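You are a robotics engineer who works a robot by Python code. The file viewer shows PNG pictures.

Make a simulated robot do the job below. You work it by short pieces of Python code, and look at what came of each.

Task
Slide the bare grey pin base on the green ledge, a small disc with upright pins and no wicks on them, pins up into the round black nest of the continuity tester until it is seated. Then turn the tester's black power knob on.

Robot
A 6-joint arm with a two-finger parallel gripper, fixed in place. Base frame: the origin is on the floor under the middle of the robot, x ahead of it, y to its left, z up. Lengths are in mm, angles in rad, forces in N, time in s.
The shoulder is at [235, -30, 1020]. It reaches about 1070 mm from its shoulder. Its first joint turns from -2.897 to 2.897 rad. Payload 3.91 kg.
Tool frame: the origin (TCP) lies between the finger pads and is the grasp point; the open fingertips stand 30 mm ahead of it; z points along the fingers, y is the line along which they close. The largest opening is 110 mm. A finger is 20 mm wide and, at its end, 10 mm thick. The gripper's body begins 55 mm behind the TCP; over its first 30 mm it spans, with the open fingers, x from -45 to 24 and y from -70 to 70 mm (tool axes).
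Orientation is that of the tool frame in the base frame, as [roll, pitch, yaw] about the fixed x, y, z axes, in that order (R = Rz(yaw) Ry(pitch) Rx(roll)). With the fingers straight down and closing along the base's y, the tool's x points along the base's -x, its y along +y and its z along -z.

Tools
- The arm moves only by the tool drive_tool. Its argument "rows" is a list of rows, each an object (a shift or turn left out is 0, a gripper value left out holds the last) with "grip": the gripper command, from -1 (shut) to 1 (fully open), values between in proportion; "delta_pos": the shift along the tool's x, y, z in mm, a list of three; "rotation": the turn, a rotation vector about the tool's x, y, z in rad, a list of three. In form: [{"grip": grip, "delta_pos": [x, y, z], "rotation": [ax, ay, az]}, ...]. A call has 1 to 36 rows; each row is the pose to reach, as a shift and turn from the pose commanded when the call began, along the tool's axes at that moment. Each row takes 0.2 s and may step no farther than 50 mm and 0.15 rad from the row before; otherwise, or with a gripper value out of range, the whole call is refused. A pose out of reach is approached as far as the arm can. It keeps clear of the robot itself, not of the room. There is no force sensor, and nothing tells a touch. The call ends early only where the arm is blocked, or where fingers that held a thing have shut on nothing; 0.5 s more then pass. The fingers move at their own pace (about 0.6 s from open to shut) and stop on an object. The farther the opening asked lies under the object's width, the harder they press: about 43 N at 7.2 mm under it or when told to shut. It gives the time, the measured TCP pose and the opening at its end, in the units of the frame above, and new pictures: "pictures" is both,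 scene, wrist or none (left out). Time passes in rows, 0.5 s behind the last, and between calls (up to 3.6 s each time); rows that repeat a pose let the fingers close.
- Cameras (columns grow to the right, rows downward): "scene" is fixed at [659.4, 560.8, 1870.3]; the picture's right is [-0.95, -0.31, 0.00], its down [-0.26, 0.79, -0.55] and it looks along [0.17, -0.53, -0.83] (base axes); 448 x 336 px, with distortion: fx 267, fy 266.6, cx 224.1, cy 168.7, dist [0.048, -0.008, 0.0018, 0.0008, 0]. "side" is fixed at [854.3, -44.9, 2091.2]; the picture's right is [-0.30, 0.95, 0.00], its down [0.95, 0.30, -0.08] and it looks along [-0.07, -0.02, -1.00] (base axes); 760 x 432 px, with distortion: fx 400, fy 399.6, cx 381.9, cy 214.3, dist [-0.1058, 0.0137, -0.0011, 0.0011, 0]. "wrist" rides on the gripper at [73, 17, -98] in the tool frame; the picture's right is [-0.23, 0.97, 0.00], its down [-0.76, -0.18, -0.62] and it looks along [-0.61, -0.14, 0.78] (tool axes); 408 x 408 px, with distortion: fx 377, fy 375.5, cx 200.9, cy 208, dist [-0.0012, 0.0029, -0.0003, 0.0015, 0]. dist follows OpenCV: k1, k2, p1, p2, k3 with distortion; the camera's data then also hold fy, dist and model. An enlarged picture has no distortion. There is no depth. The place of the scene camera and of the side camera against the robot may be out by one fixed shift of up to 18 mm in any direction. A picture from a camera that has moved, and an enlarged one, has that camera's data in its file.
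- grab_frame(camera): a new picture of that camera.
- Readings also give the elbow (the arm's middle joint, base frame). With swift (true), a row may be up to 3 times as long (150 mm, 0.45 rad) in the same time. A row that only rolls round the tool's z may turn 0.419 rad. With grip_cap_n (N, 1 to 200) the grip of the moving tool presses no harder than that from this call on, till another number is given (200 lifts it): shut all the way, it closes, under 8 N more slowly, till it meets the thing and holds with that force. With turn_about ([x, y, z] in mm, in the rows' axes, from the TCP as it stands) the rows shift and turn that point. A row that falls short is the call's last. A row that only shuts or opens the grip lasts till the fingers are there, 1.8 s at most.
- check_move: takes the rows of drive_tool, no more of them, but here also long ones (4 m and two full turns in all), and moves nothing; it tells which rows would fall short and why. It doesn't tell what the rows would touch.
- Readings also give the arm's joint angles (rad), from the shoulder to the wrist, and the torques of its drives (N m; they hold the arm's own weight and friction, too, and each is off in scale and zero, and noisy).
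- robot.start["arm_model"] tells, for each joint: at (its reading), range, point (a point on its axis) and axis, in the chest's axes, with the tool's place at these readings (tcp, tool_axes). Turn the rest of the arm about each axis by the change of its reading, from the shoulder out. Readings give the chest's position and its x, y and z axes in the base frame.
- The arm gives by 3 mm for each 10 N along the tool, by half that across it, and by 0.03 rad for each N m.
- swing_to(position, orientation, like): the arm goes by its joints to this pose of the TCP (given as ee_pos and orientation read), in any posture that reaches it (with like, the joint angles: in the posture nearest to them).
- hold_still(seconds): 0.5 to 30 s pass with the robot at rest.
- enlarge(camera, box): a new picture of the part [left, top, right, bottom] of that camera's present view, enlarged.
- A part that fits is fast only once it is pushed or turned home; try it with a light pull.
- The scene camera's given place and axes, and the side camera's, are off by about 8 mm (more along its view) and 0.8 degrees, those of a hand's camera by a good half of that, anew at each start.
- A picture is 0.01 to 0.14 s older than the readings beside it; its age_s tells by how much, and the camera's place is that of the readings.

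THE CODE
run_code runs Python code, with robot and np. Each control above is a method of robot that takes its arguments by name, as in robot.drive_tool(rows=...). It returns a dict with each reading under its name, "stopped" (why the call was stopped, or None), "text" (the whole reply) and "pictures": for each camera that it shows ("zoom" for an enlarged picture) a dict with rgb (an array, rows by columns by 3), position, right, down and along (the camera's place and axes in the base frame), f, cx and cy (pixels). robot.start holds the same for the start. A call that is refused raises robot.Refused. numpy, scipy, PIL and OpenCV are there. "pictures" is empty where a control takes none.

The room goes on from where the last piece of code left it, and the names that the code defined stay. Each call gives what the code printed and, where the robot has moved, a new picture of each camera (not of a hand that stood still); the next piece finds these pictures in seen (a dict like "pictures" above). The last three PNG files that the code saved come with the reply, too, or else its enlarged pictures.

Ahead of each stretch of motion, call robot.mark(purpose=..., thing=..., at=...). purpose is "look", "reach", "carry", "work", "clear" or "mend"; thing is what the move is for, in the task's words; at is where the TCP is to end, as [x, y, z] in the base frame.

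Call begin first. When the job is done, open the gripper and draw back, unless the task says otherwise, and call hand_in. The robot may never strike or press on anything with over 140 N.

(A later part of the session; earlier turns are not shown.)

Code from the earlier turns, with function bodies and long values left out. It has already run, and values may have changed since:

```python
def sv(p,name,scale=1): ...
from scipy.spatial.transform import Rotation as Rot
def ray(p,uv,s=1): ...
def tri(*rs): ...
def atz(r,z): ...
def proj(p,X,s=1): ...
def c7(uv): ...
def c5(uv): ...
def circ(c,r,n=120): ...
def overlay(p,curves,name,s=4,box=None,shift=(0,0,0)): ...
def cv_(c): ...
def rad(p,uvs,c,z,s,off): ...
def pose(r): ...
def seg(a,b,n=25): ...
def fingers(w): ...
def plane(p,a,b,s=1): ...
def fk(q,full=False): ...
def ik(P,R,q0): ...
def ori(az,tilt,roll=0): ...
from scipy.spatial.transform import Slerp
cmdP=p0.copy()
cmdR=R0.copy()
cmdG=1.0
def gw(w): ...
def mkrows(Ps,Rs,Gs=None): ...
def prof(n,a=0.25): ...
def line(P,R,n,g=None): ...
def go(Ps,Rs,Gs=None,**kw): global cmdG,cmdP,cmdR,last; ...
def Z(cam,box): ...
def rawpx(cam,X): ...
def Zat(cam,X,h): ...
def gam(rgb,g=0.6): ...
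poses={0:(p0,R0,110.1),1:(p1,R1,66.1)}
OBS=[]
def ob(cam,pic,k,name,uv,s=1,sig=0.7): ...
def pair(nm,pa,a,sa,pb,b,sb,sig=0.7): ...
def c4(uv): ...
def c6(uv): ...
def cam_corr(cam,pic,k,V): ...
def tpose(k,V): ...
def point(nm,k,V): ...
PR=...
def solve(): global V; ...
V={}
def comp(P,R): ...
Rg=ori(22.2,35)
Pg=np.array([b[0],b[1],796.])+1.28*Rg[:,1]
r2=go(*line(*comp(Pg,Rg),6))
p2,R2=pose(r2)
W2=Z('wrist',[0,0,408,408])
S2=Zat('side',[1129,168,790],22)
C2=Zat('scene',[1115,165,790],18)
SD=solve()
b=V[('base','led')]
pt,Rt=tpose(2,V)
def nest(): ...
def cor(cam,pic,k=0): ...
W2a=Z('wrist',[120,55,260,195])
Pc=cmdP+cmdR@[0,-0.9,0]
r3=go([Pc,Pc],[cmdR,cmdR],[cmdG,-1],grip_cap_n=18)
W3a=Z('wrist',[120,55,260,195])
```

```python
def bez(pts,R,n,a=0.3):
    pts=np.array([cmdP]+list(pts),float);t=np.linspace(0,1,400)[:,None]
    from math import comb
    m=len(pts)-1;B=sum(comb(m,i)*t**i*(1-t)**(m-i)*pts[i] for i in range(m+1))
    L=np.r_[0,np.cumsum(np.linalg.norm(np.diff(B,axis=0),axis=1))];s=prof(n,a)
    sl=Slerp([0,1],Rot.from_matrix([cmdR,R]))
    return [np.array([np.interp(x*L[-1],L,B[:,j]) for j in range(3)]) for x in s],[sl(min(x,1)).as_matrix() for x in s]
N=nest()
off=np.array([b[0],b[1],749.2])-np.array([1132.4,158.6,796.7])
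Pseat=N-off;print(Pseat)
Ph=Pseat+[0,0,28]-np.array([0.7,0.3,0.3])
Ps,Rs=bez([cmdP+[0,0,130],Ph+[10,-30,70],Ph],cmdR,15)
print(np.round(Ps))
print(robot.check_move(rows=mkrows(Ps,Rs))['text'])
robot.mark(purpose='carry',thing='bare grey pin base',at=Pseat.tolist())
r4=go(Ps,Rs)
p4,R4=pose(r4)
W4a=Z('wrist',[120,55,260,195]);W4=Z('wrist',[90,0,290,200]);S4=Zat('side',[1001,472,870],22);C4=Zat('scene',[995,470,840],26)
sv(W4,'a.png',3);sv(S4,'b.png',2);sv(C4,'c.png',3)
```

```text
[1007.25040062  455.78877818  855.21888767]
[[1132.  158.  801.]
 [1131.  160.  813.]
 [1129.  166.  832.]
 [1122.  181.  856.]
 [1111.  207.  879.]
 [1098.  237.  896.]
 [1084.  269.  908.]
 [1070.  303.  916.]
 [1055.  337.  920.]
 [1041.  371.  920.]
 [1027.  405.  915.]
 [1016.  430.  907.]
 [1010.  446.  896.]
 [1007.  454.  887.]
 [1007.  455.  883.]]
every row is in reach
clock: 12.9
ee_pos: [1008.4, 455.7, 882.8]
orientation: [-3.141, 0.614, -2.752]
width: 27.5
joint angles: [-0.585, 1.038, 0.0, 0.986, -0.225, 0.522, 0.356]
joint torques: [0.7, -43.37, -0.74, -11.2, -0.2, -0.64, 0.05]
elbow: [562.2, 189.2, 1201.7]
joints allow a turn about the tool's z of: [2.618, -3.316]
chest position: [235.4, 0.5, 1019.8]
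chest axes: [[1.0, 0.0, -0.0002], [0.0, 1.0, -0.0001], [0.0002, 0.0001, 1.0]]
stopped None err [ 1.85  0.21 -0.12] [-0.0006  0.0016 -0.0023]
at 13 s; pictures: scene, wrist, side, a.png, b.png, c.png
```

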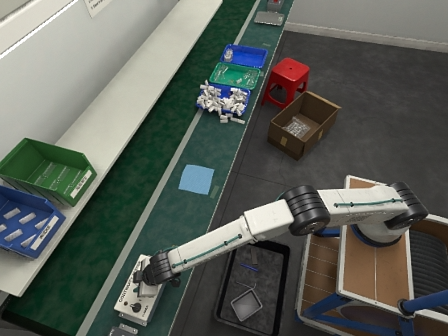

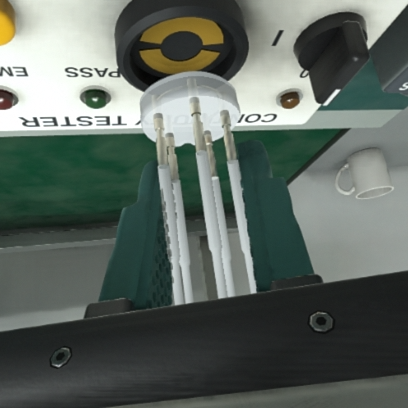

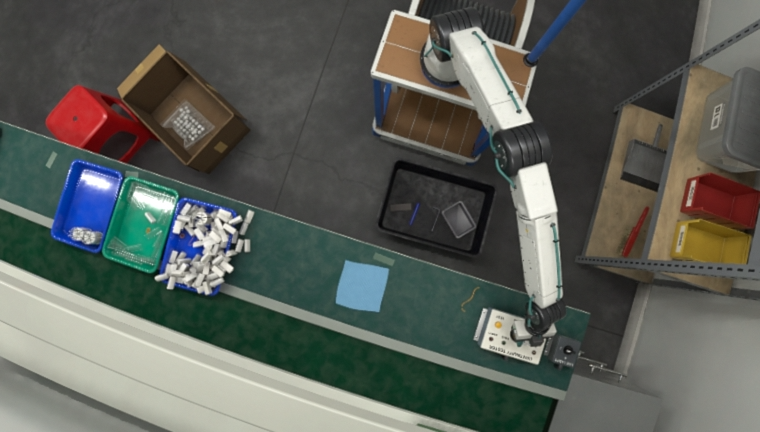

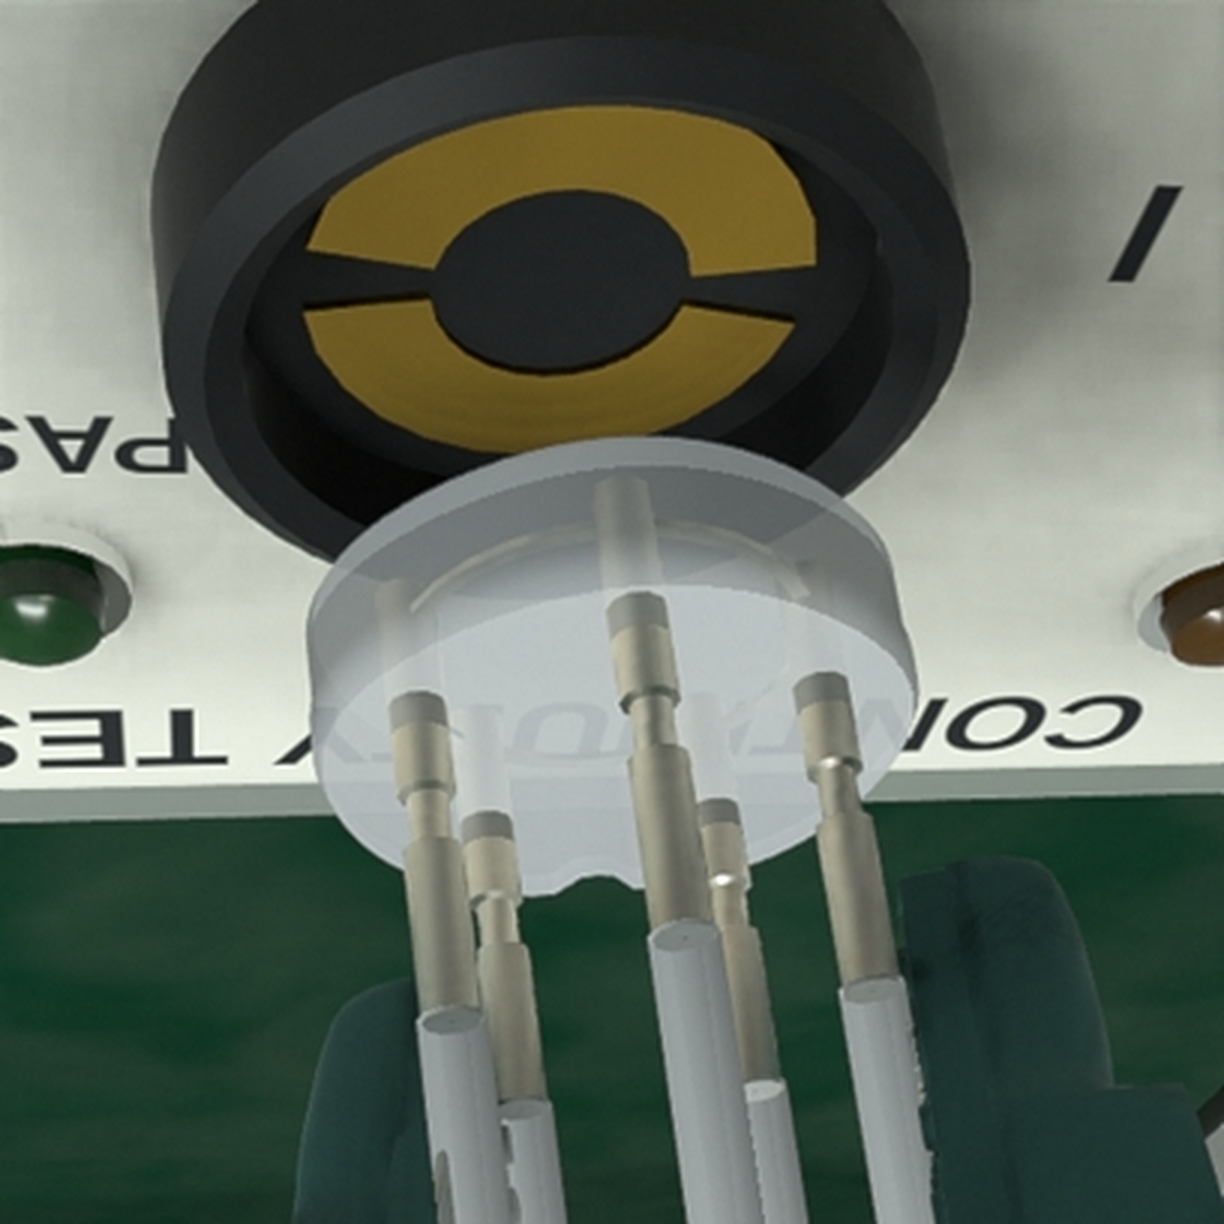

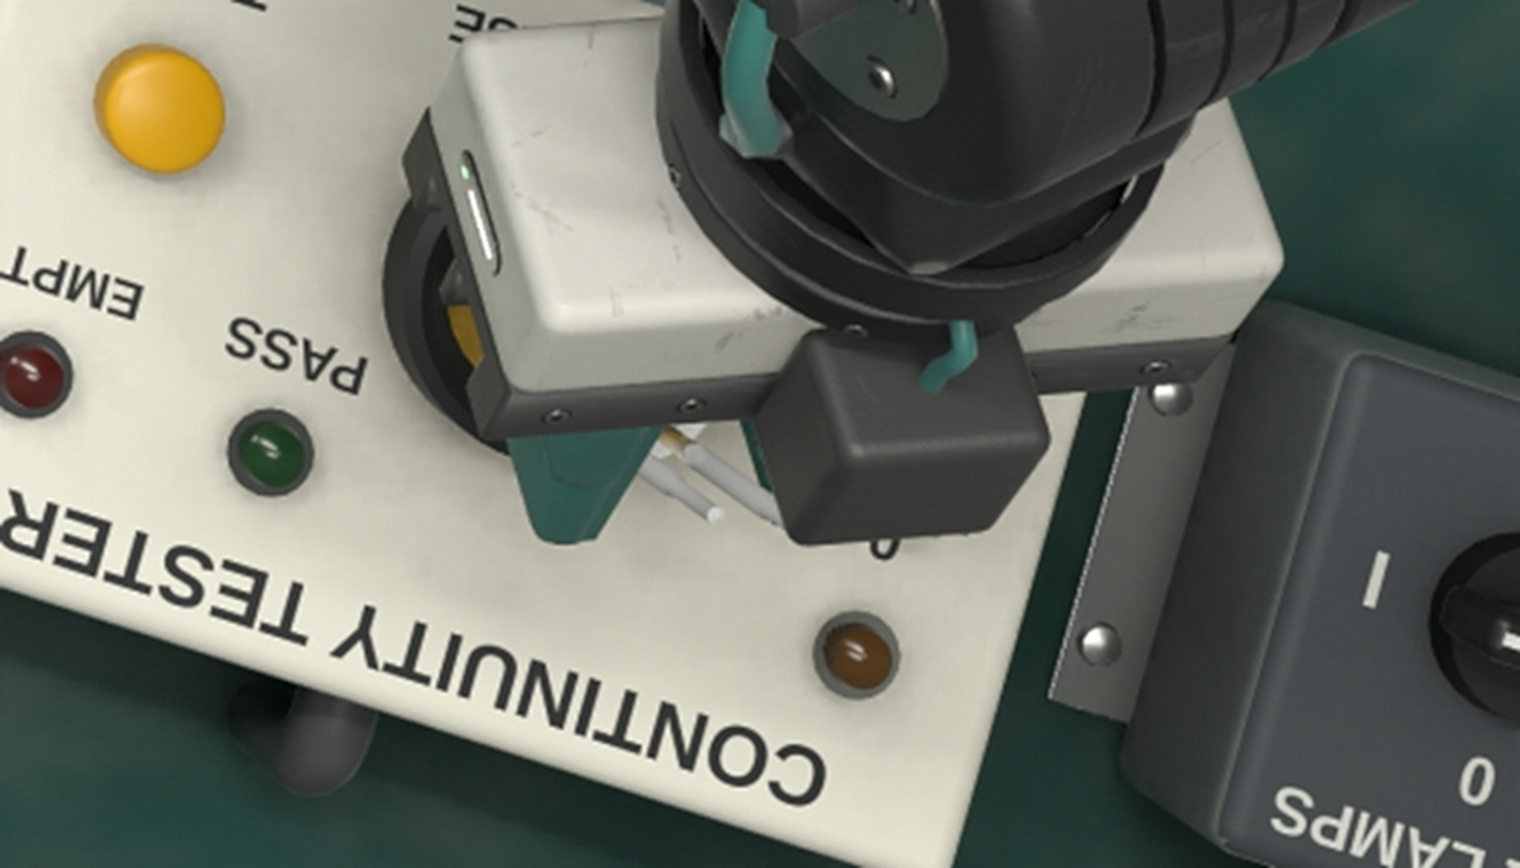

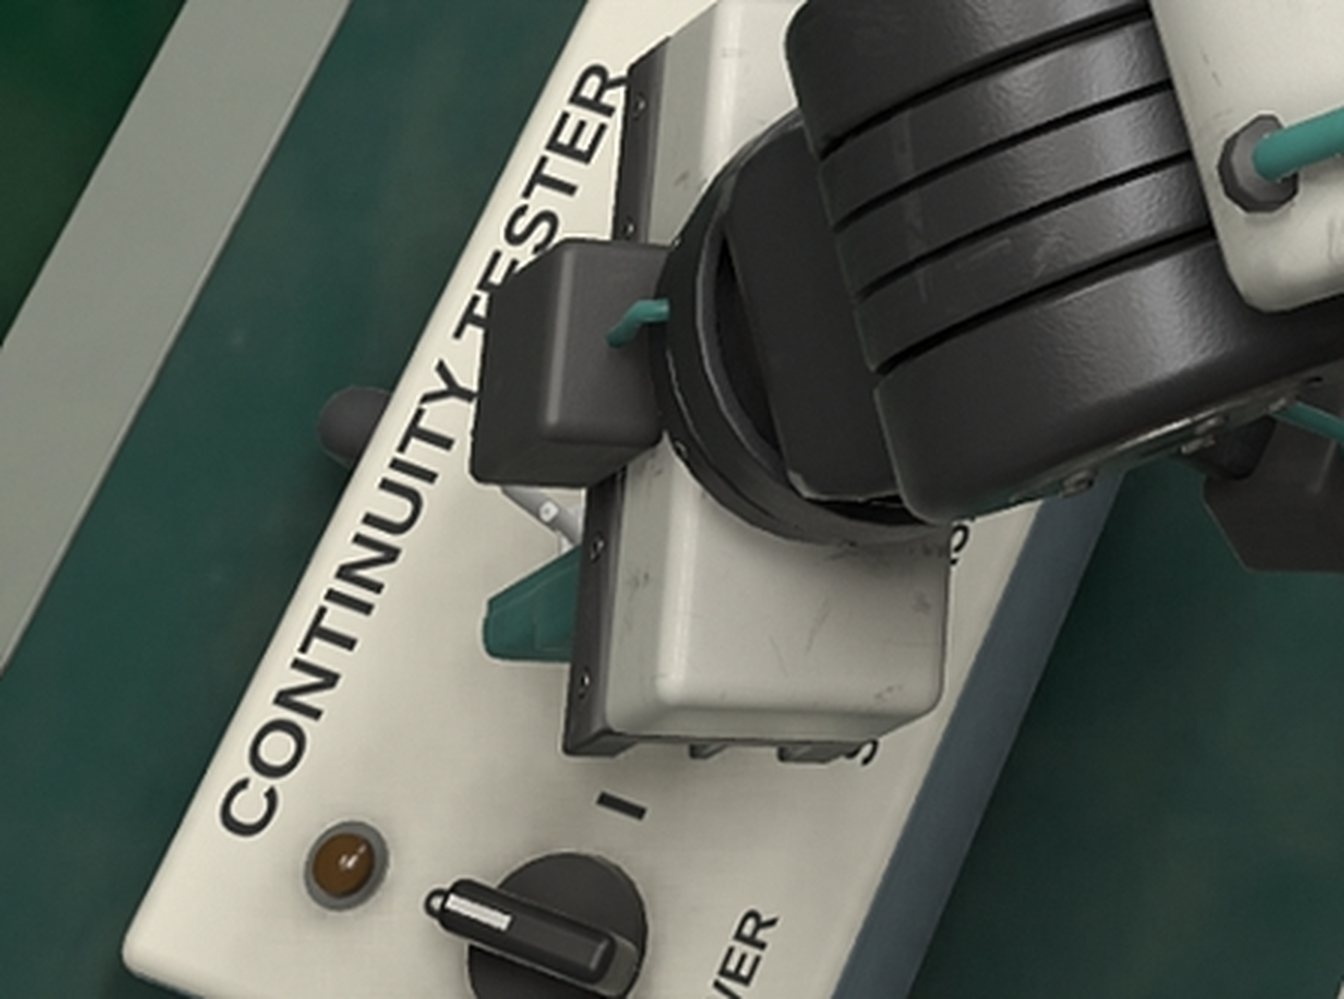

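```python
poses[4]=(p4,R4,27.5)
OBS[:]=[o for o in OBS if not(o[0]=='wrist' and o[2]==2)]
for i,uv in ((1,(806,1083)),(2,(971,940)),(3,(702,863)),(4,(370,984))): ob('wrist',W2a,2,('pin',i,0,'led'),uv,3,.7)
for nm,uv in dict(n0=(306,249),n1=(303,311),n2=(796,323),n3=(815,265),m0=(432,269),m1=(429,299),m2=(682,307),m3=(691,277),I=(1146,233)).items(): ob('wrist',W4,4,('w',nm),uv,3,.6)
for i,uv in ((0,(521,1110)),(2,(871,991)),(3,(686,937)),(4,(453,1021))): ob('wrist',W4,4,('pin',i,0,'hand'),uv,3,.5)
ob('side',S4,4,('pin',4,1,'hand'),(714,515),2);ob('scene',C4,4,('pin',2,1,'hand'),(547,511),3)
for nm,uv in (('A',(556,415)),('B',(692,405)),('D',(1154,369))): ob('side',S4,4,('s',nm,-1),uv,2)
for nm,uv in (('A',(640,104)),('B',(628,228)),('C',(597,545)),('D',(584,681))): ob('scene',C4,4,('s',nm,-1),uv,3)
PR[('base','hand')]=([0,0,33,-.554,0,0],[10,10,10,.1,.004,.004])
SD=solve()
for k in V: print(k,V[k].round(3),SD[k].round(3))
N=nest();pt,Rt=tpose(4,V);bh=V[('base','hand')]
bot=pt+Rt@Rg.T@(bh[:3]+Rot.from_rotvec([bh[4],bh[5],0]).apply([0,0,-80.7]))
print('nest',N,'bottom',bot,'move',N-bot)
w=cor('wrist',W4,4)
overlay(w,[circ(bot,19.2),circ(N,21.8),circ(N+[0,0,5],21.8),circ(N+[0,0,8],24.8),circ(N+[0,0,8],26.8)],'a.png',3)
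W4k=Z('wrist',[262,0,402,140]);sv(gam(W4k['rgb']),'b.png',3)
```

```text
rms 2.58
  big wrist 0 ('f', 1, 1) [-2.5  2.4]
  big wrist 1 ('f', 1, -1) [-2.3 -0.7]
  big wrist 1 ('f', -1, -1) [-2.1 -0. ]
  big side 1 ('f', -1, 1) [-2.4  1.2]
  big side 1 ('s', 'D', -1) [-0.5  2.1]
  big scene 1 ('s', 'A', -1) [2.8 1. ]
  big scene 1 ('s', 'C', -1) [2.7 0.9]
  big scene 1 ('s', 'D', -1) [ 2.5 -0.6]
  big side 2 ('f', -1, -1) [ 2.8 -0.1]
  big wrist 2 ('pin', 1, 0, 'led') [1.1 2.6]
  big wrist 2 ('pin', 2, 0, 'led') [ 2.5 -0.7]
  big wrist 2 ('pin', 3, 0, 'led') [ 0.2 -2.7]
  big wrist 2 ('pin', 4, 0, 'led') [-2.2 -0.3]
  big wrist 4 ('pin', 0, 0, 'hand') [ 8.5 -2.4]
  big wrist 4 ('pin', 2, 0, 'hand') [-7.8 -2.8]
  big wrist 4 ('pin', 3, 0, 'hand') [-5.1  3.9]
  big wrist 4 ('pin', 4, 0, 'hand') [8.2 3.7]
  big side 4 ('pin', 4, 1, 'hand') [-10.  -21.6]
  big scene 4 ('pin', 2, 1, 'hand') [-23.6   2.7]
  big side 4 ('s', 'A', -1) [0.5 4.3]
  big side 4 ('s', 'B', -1) [0.6 3.5]
  big side 4 ('s', 'D', -1) [2.7 2. ]
  big scene 4 ('s', 'C', -1) [2.1 0.5]
  big scene 4 ('s', 'D', -1) [2.3 0.8]
shift [ 1.494 -1.142 -2.714] [4.061 4.236 5.588]
cam_side [ 0.072 -1.361  0.544 -0.003 -0.009  0.005] [3.958 4.183 5.586 0.001 0.001 0.001]
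cam_scene [ 0.47   1.281 -2.641 -0.016 -0.014 -0.008] [3.945 4.234 5.612 0.001 0.001 0.001]
cam_wrist [10.592  1.331 -3.974  0.004  0.013  0.004] [0.317 0.232 0.579 0.001 0.002 0.002]
fing [ 9.394  0.518 29.785] [0.122 0.105 0.483]
screw [ 21.462  25.189  46.036 -62.356] [0.166 0.077 0.073 0.563]
pin [13.397 52.25 ] [0.035 0.151]
('base', 'led') [1132.877  157.178  829.922   -0.556   -0.004   -0.003] [0.37  0.209 0.478 0.003 0.001 0.002]
('pose', 0) [-0.042  0.19  -0.154 -0.     0.001 -0.001] [0.289 0.288 0.295 0.001 0.001 0.001]
('pose', 1) [ 0.161 -0.377  0.154 -0.003  0.002 -0.002] [0.191 0.18  0.226 0.001 0.001 0.001]
('t', 'r1') [ -24.49    19.859 -105.12 ] [0.521 0.503 1.119]
('t', 'r2') [   5.23    32.316 -104.58 ] [0.719 0.924 1.525]
('w', 'n0') [1004.818  436.921  808.098] [0.4   0.293 0.581]
('w', 'n1') [1010.634  436.986  808.01 ] [0.401 0.293 0.578]
('w', 'n2') [1010.799  471.516  807.572] [0.407 0.315 0.583]
('w', 'n3') [1004.895  471.409  807.759] [0.406 0.315 0.585]
('w', 'm0') [1006.343  445.32   807.968] [0.402 0.298 0.581]
('w', 'm1') [1009.208  445.418  807.874] [0.403 0.298 0.58 ]
('w', 'm2') [1009.22   463.019  807.834] [0.406 0.309 0.582]
('w', 'm3') [1006.372  462.977  807.837] [0.405 0.309 0.583]
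('w', 'I') [1006.432  497.53   802.465] [0.408 0.336 0.595]
('w', 'mk_in') [1008.614  522.325  827.492] [0.418 0.349 0.717]
('w', 'mk_out') [1020.784  522.375  827.57 ] [0.422 0.35  0.714]
('w', 'lamp') [1049.579  522.076  805.575] [0.531 0.452 1.11 ]
('w', 'pass') [1047.391  416.38   806.374] [0.644 0.557 1.65 ]
('w', 'scr') [976.462 341.381 751.451] [0.617 0.546 1.829]
('pose', 2) [ 0.205  0.052 -0.288  0.002  0.002  0.001] [0.214 0.184 0.23  0.001 0.001 0.001]
('base', 'hand') [10.728  1.703 27.544 -0.529 -0.025  0.015] [0.383 0.19  0.478 0.005 0.003 0.003]
('pose', 4) [-0.325  0.136  0.291  0.002 -0.     0.003] [0.234 0.215 0.26  0.001 0.001 0.001]
nest [1007.78601167  454.19566967  807.86906983] bottom [1017.76536274  455.72098446  830.00061669] move [ -9.97935107  -1.52531479 -22.13154685]
at 13 s; pictures: a.png, b.png
```

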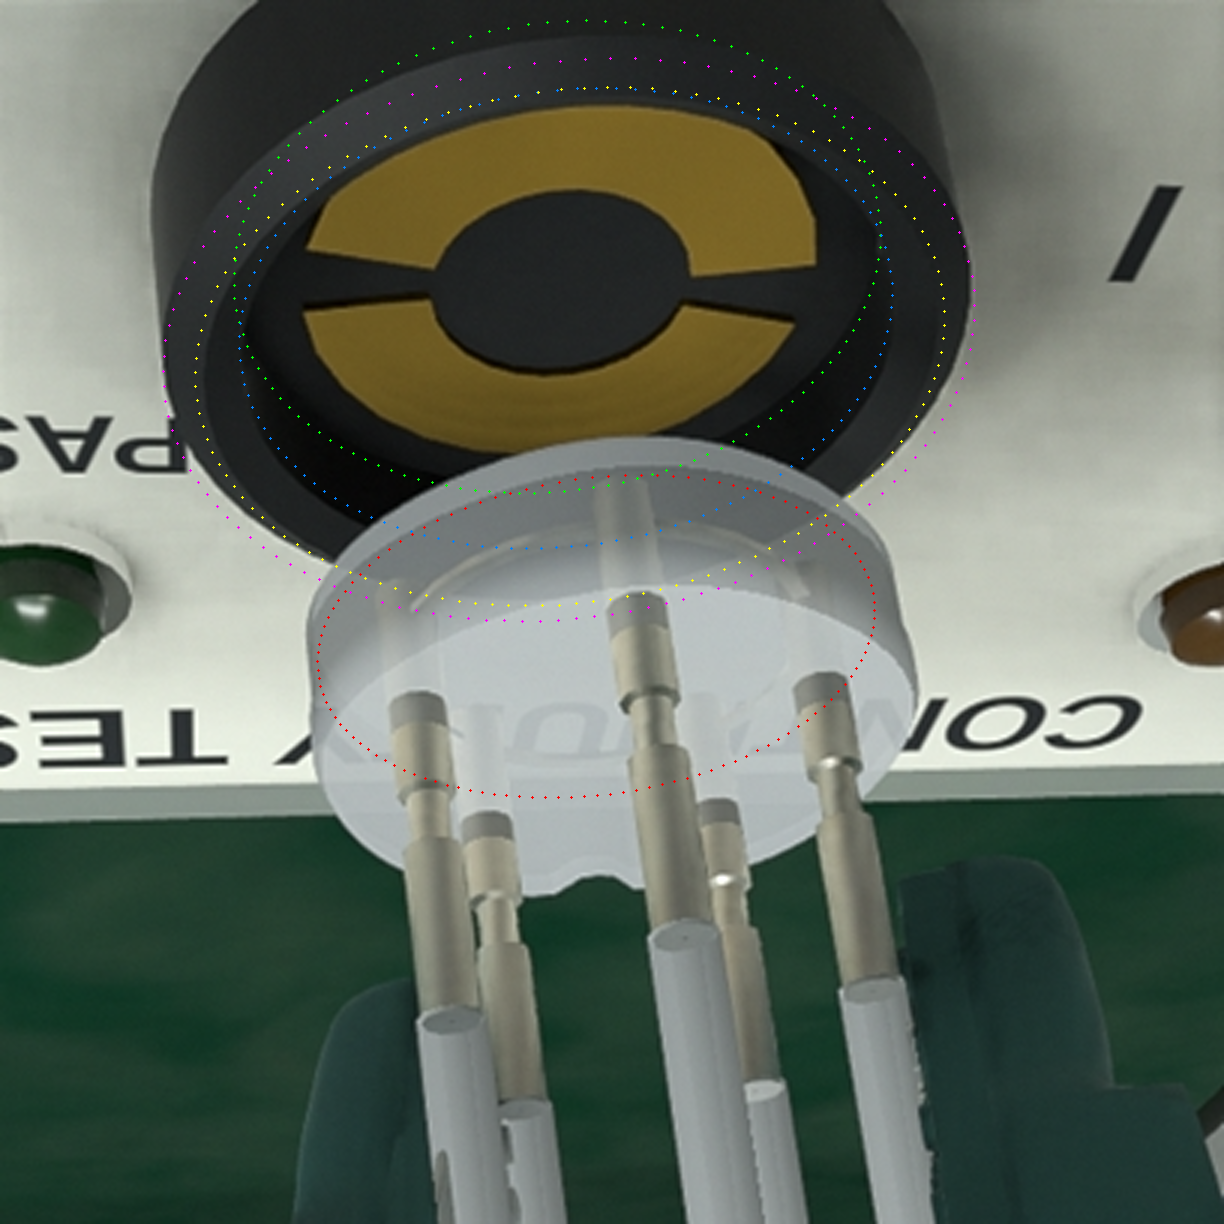

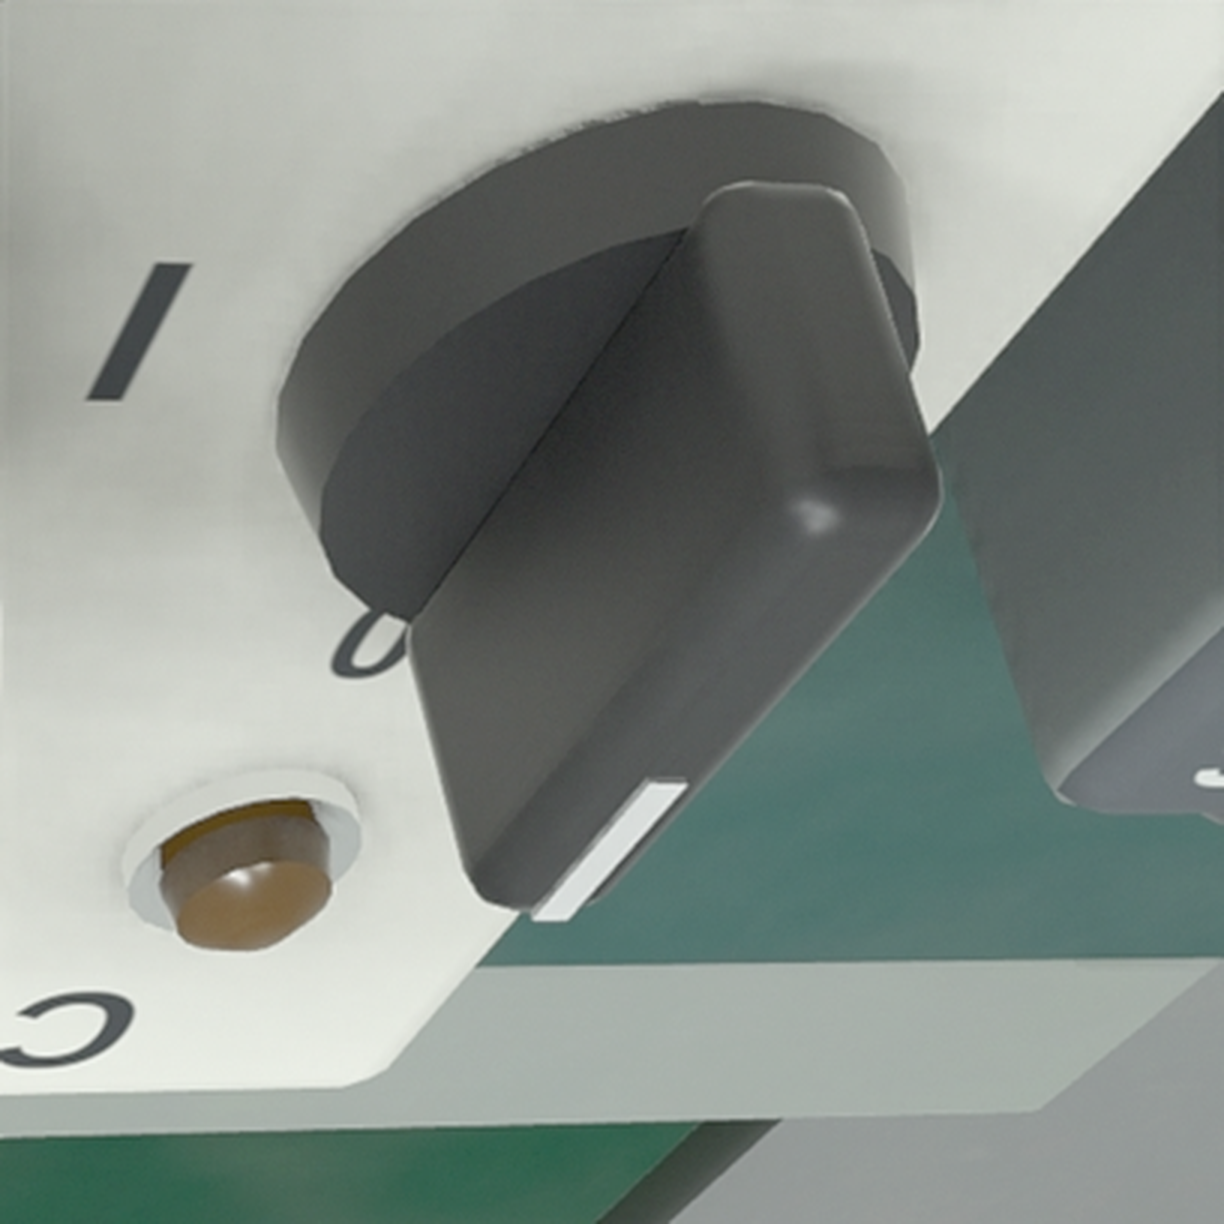

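```python
OBS[:]=[o for o in OBS if not(o[0]!='wrist' and o[3][0]=='pin' and o[3][3]=='hand')]
ob('side',S4,4,('pin',0,1,'hand'),(714,515),2);ob('scene',C4,4,('pin',1,1,'hand'),(547,511),3)
ob('wrist',W4k,4,('w','mk_in'),(669,784),3,.8);ob('wrist',W4k,4,('w','mk_out'),(551,920),3,.8)
SD=solve()
for k in V: print(k,V[k].round(3),SD[k].round(3))
N=nest();pt,Rt=tpose(4,V);bh=V[('base','hand')]
bot=pt+Rt@Rg.T@(bh[:3]+Rot.from_rotvec([bh[4],bh[5],0]).apply([0,0,-80.7]))
print('nest',N,'bottom',bot,'move',N-bot)
w=cor('wrist',W4,4)
overlay(w,[circ(bot,19.2),circ(N,21.3),circ(N+[0,0,4.5],21.3),circ(N+[0,0,7],24.2),circ(N+[0,0,7],26.7)],'a.png',3)
print('in-hand change',np.abs(W4a['rgb'].astype(float)-W3a['rgb']).mean())
sv(np.hstack([W3a['rgb'],W4a['rgb']]),'b.png',2)
```

```text
rms 2.28
  big wrist 0 ('f', 1, 1) [-2.9  2.1]
  big wrist 1 ('f', 1, -1) [-2.8 -0.8]
  big side 1 ('f', -1, 1) [-2.4  0. ]
  big scene 1 ('s', 'C', -1) [1.3 2.4]
  big wrist 1 ('s', 'C', 1) [-1.  2.]
  big side 2 ('f', -1, -1) [2.4 0.2]
  big wrist 4 ('pin', 0, 0, 'hand') [3.1 1.7]
  big wrist 4 ('pin', 2, 0, 'hand') [ 3.9 -4. ]
  big wrist 4 ('pin', 3, 0, 'hand') [-3.1 -2.2]
  big side 4 ('s', 'A', -1) [-0.3  2.3]
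  big side 4 ('s', 'D', -1) [2.  0.3]
  big scene 4 ('s', 'A', -1) [0.7 3.1]
  big scene 4 ('s', 'B', -1) [1.  3.2]
  big scene 4 ('s', 'C', -1) [2.  2.1]
  big scene 4 ('s', 'D', -1) [2.2 2.2]
  big side 4 ('pin', 0, 1, 'hand') [ 4.9 -9.9]
  big scene 4 ('pin', 1, 1, 'hand') [-22.3 -20.7]
shift [ 5.256 -2.962 -0.298] [4.059 4.236 5.586]
cam_side [ 2.126  1.333 -0.917 -0.003 -0.004  0.005] [3.958 4.178 5.584 0.001 0.001 0.001]
cam_scene [-0.243 -3.261  0.516 -0.01  -0.01  -0.007] [3.945 4.223 5.606 0.001 0.001 0.001]
cam_wrist [12.438  1.704 -3.782  0.004  0.002  0.006] [0.306 0.225 0.572 0.001 0.002 0.002]
fing [ 9.61   0.652 29.674] [0.123 0.103 0.483]
screw [ 22.618  25.193  46.004 -62.902] [0.166 0.077 0.073 0.56 ]
pin [13.28  51.629] [0.033 0.145]
('base', 'led') [1133.128  157.371  829.657   -0.556   -0.003    0.   ] [0.369 0.21  0.477 0.003 0.001 0.002]
('pose', 0) [-0.022  0.155  0.12  -0.001  0.    -0.   ] [0.289 0.287 0.295 0.001 0.001 0.001]
('pose', 1) [ 0.24  -0.361 -0.377 -0.002  0.001 -0.001] [0.191 0.179 0.226 0.001 0.001 0.001]
('t', 'r1') [ -26.659   20.843 -108.219] [0.53  0.503 1.116]
('t', 'r2') [   2.457   34.434 -109.051] [0.724 0.905 1.506]
('w', 'n0') [1005.274  437.361  807.332] [0.4   0.294 0.572]
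('w', 'n1') [1011.096  437.412  807.32 ] [0.401 0.294 0.57 ]
('w', 'n2') [1011.259  471.984  807.194] [0.407 0.314 0.574]
('w', 'n3') [1005.353  471.894  807.307] [0.406 0.314 0.574]
('w', 'm0') [1006.805  445.771  807.295] [0.402 0.298 0.572]
('w', 'm1') [1009.67   445.861  807.242] [0.402 0.298 0.571]
('w', 'm2') [1009.682  463.484  807.36 ] [0.405 0.308 0.572]
('w', 'm3') [1006.833  463.45   807.324] [0.405 0.308 0.573]
('w', 'I') [1006.866  498.023  802.317] [0.408 0.332 0.584]
('w', 'mk_in') [1009.2    522.748  827.345] [0.408 0.334 0.557]
('w', 'mk_out') [1021.376  522.823  827.371] [0.411 0.334 0.559]
('w', 'lamp') [1050.168  522.644  805.077] [0.53  0.451 1.109]
('w', 'pass') [1047.765  416.685  806.442] [0.643 0.561 1.668]
('w', 'scr') [976.559 341.811 751.4  ] [0.616 0.55  1.849]
('pose', 2) [-0.074  0.111  0.425  0.002 -0.001  0.001] [0.213 0.184 0.228 0.001 0.001 0.001]
('base', 'hand') [-1.893 -1.812 32.037 -0.532 -0.01  -0.003] [0.375 0.193 0.478 0.005 0.003 0.003]
('pose', 4) [-0.149  0.098 -0.168  0.005 -0.002  0.002] [0.233 0.215 0.26  0.001 0.001 0.001]
nest [1008.24643     454.65209289  807.29670974] bottom [1006.8952856   453.5064494   833.94966336] move [  1.3511444    1.14564349 -26.65295362]
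in-hand change 38.27938373061643
at 13 s; pictures: a.png, b.png
```

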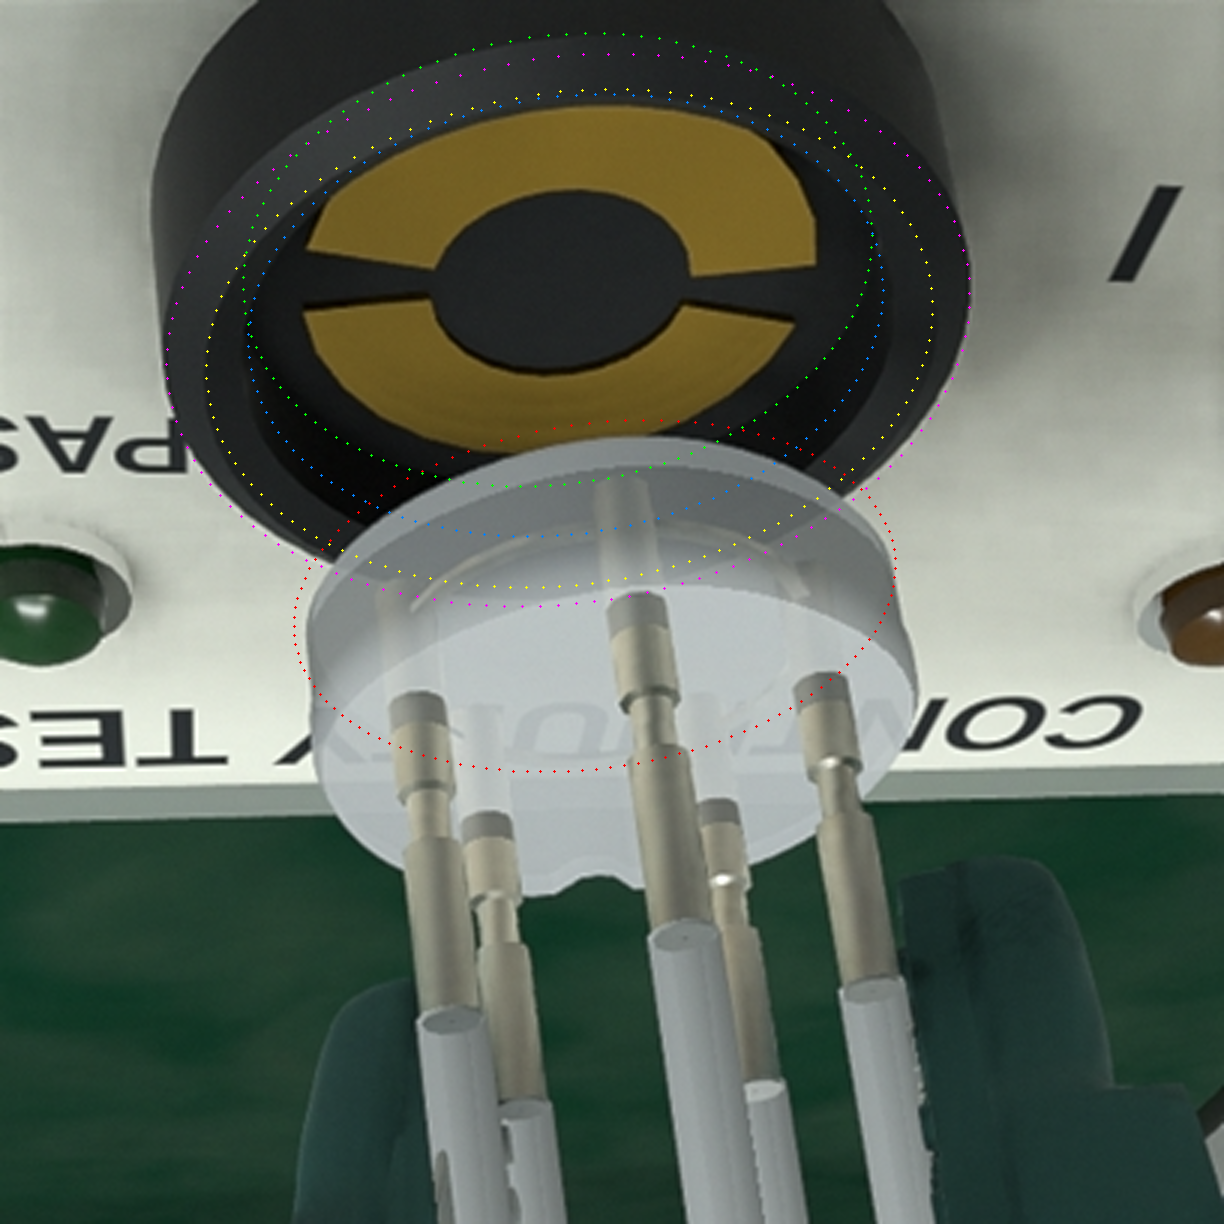

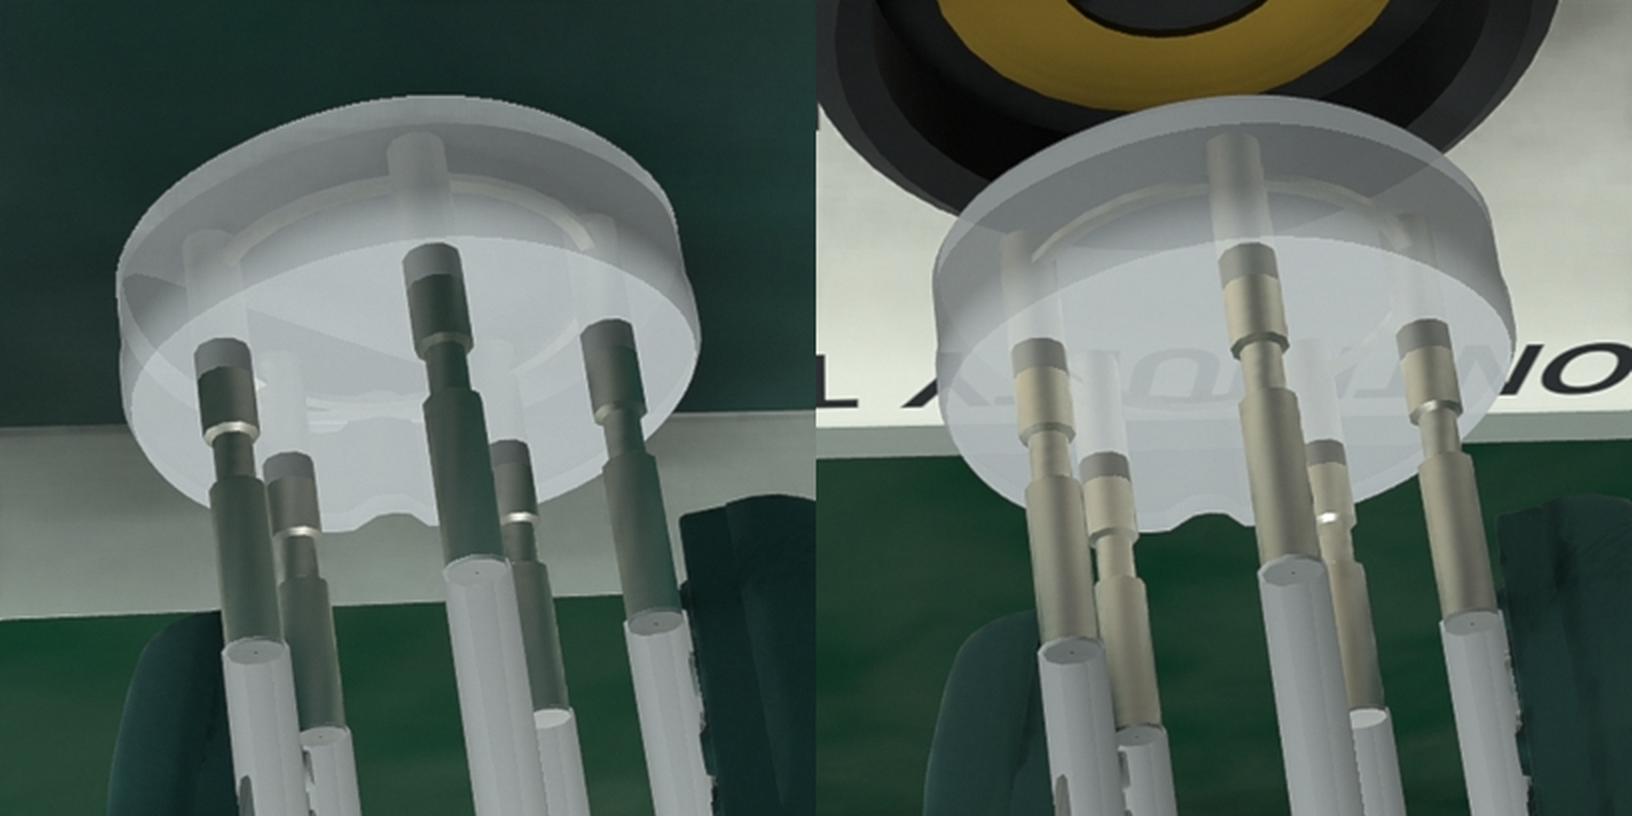

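```python
OBS[:]=[o for o in OBS if not(o[0]!='wrist' and o[3][0]=='pin' and o[3][3]=='hand')]
SD=solve()
N=nest();pt,Rt=tpose(4,V);bh=V[('base','hand')];print(bh,V[('base','led')],V['pin'],V['cam_wrist'])
tips=np.array([point(('pin',i,1,'hand'),4,V) for i in range(5)])
print(proj(cor('side',S4),tips,2).round(),'seen (714,515)');print(proj(cor('scene',C4),tips,3).round(),'seen (547,511)')
bot=pt+Rt@Rg.T@(bh[:3]+Rot.from_rotvec([bh[4],bh[5],0]).apply([0,0,-80.7]))
print('nest',N,'bottom',bot,'move',N-bot)
for n in('I','mk_in','mk_out'):print(n,V[('w',n)])
w=cor('wrist',W4,4)
overlay(w,[circ(bot,19.2),circ(N,21.5),circ(N+[0,0,4.5],21.5),circ(N+[0,0,7.5],24.4)],'a.png',3)
```

```text
rms 0.62
  big wrist 0 ('f', 1, 1) [-2.6  1.9]
  big side 2 ('f', -1, -1) [2.6 0.5]
  big side 4 ('s', 'D', -1) [ 2.5 -0.4]
[ 1.09808045 -1.86265289 31.20928427 -0.5646795  -0.00059394  0.0012513 ] [1133.15678988  157.2979671   829.70906335   -0.55706664   -0.00326229   -0.00033666] [13.3168691  51.98339974] [11.96263398  1.85165639 -3.893924    0.00463245  0.00500275  0.00869052]
[[712. 516.]
 [810. 541.]
 [861. 454.]
 [794. 376.]
 [702. 414.]] seen (714,515)
[[520. 364.]
 [481. 456.]
 [549. 508.]
 [630. 445.]
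 [611. 357.]] seen (547,511)
nest [1008.08702356  454.34069646  807.31154192] bottom [1009.35288715  453.96666238  833.3887667 ] move [ -1.26586358   0.37403408 -26.07722478]
I [1006.61693493  497.60315616  802.45366743]
mk_in [1008.94522404  522.28708694  827.50845669]
mk_out [1021.12061138  522.36188655  827.45530796]
at 13 s; pictures: a.png
```

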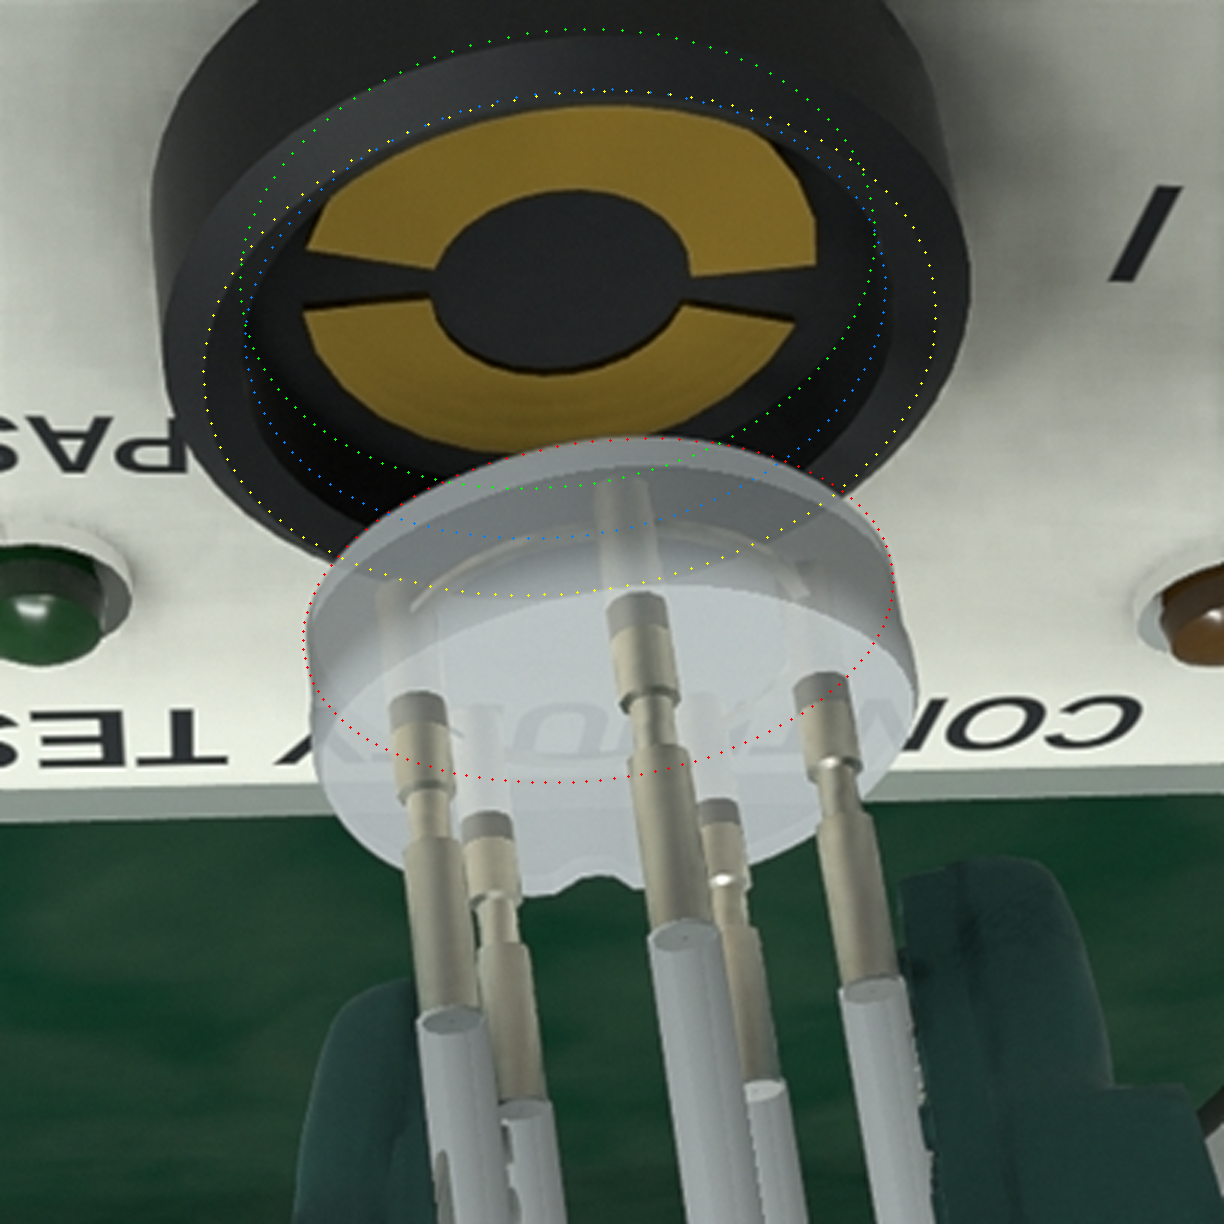

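```python
ob('side',S4,4,('pin',0,1,'hand'),(714,515),2);ob('scene',C4,4,('pin',2,1,'hand'),(547,511),3)
P0=cmdP.copy()
Ps=[P0+[-0.9*a,0.35*a,-d] for a,d in((.4,3),(.8,9),(1,15),(1,20),(1,23.5),(1,26),(1,27.5),(1,28.5))]
robot.mark(purpose='carry',thing='bare grey pin base into the round black nest',at=(p4+[-1,.35,-27]).tolist())
r5=go(Ps,[cmdR]*len(Ps))
p5,R5=pose(r5);poses[5]=(p5,R5,27.5)
W5=Z('wrist',[90,0,290,200]);W5a=Z('wrist',[120,55,260,195])
w=cor('wrist',W5,5)
overlay(w,[circ(N,19.2),circ(N+[0,0,8.5],19.2),circ(N+[0,0,7.5],24.4)],'a.png',3)
sv(np.hstack([W4a['rgb'],W5a['rgb']]),'b.png',2)
```

```text
clock: 14.6
ee_pos: [1007.5, 455.8, 856.9]
orientation: [-3.141, 0.615, -2.75]
width: 27.5
joint angles: [-0.586, 1.07, 0.0, 0.991, -0.244, 0.487, 0.377]
joint torques: [0.85, -37.59, -0.6, -9.44, -0.07, -0.63, 0.05]
elbow: [567.2, 188.7, 1187.8]
joints allow a turn about the tool's z of: [2.618, -3.316]
chest position: [235.1, 0.4, 1019.9]
chest axes: [[1.0, 0.0, 0.0001], [0.0, 1.0, 0.0], [-0.0001, 0.0, 1.0]]
stopped None err [ 1.85 -0.04  2.48] [-0.0002  0.0007 -0.0003]
at 15 s; pictures: scene, wrist, side, a.png, b.png
```

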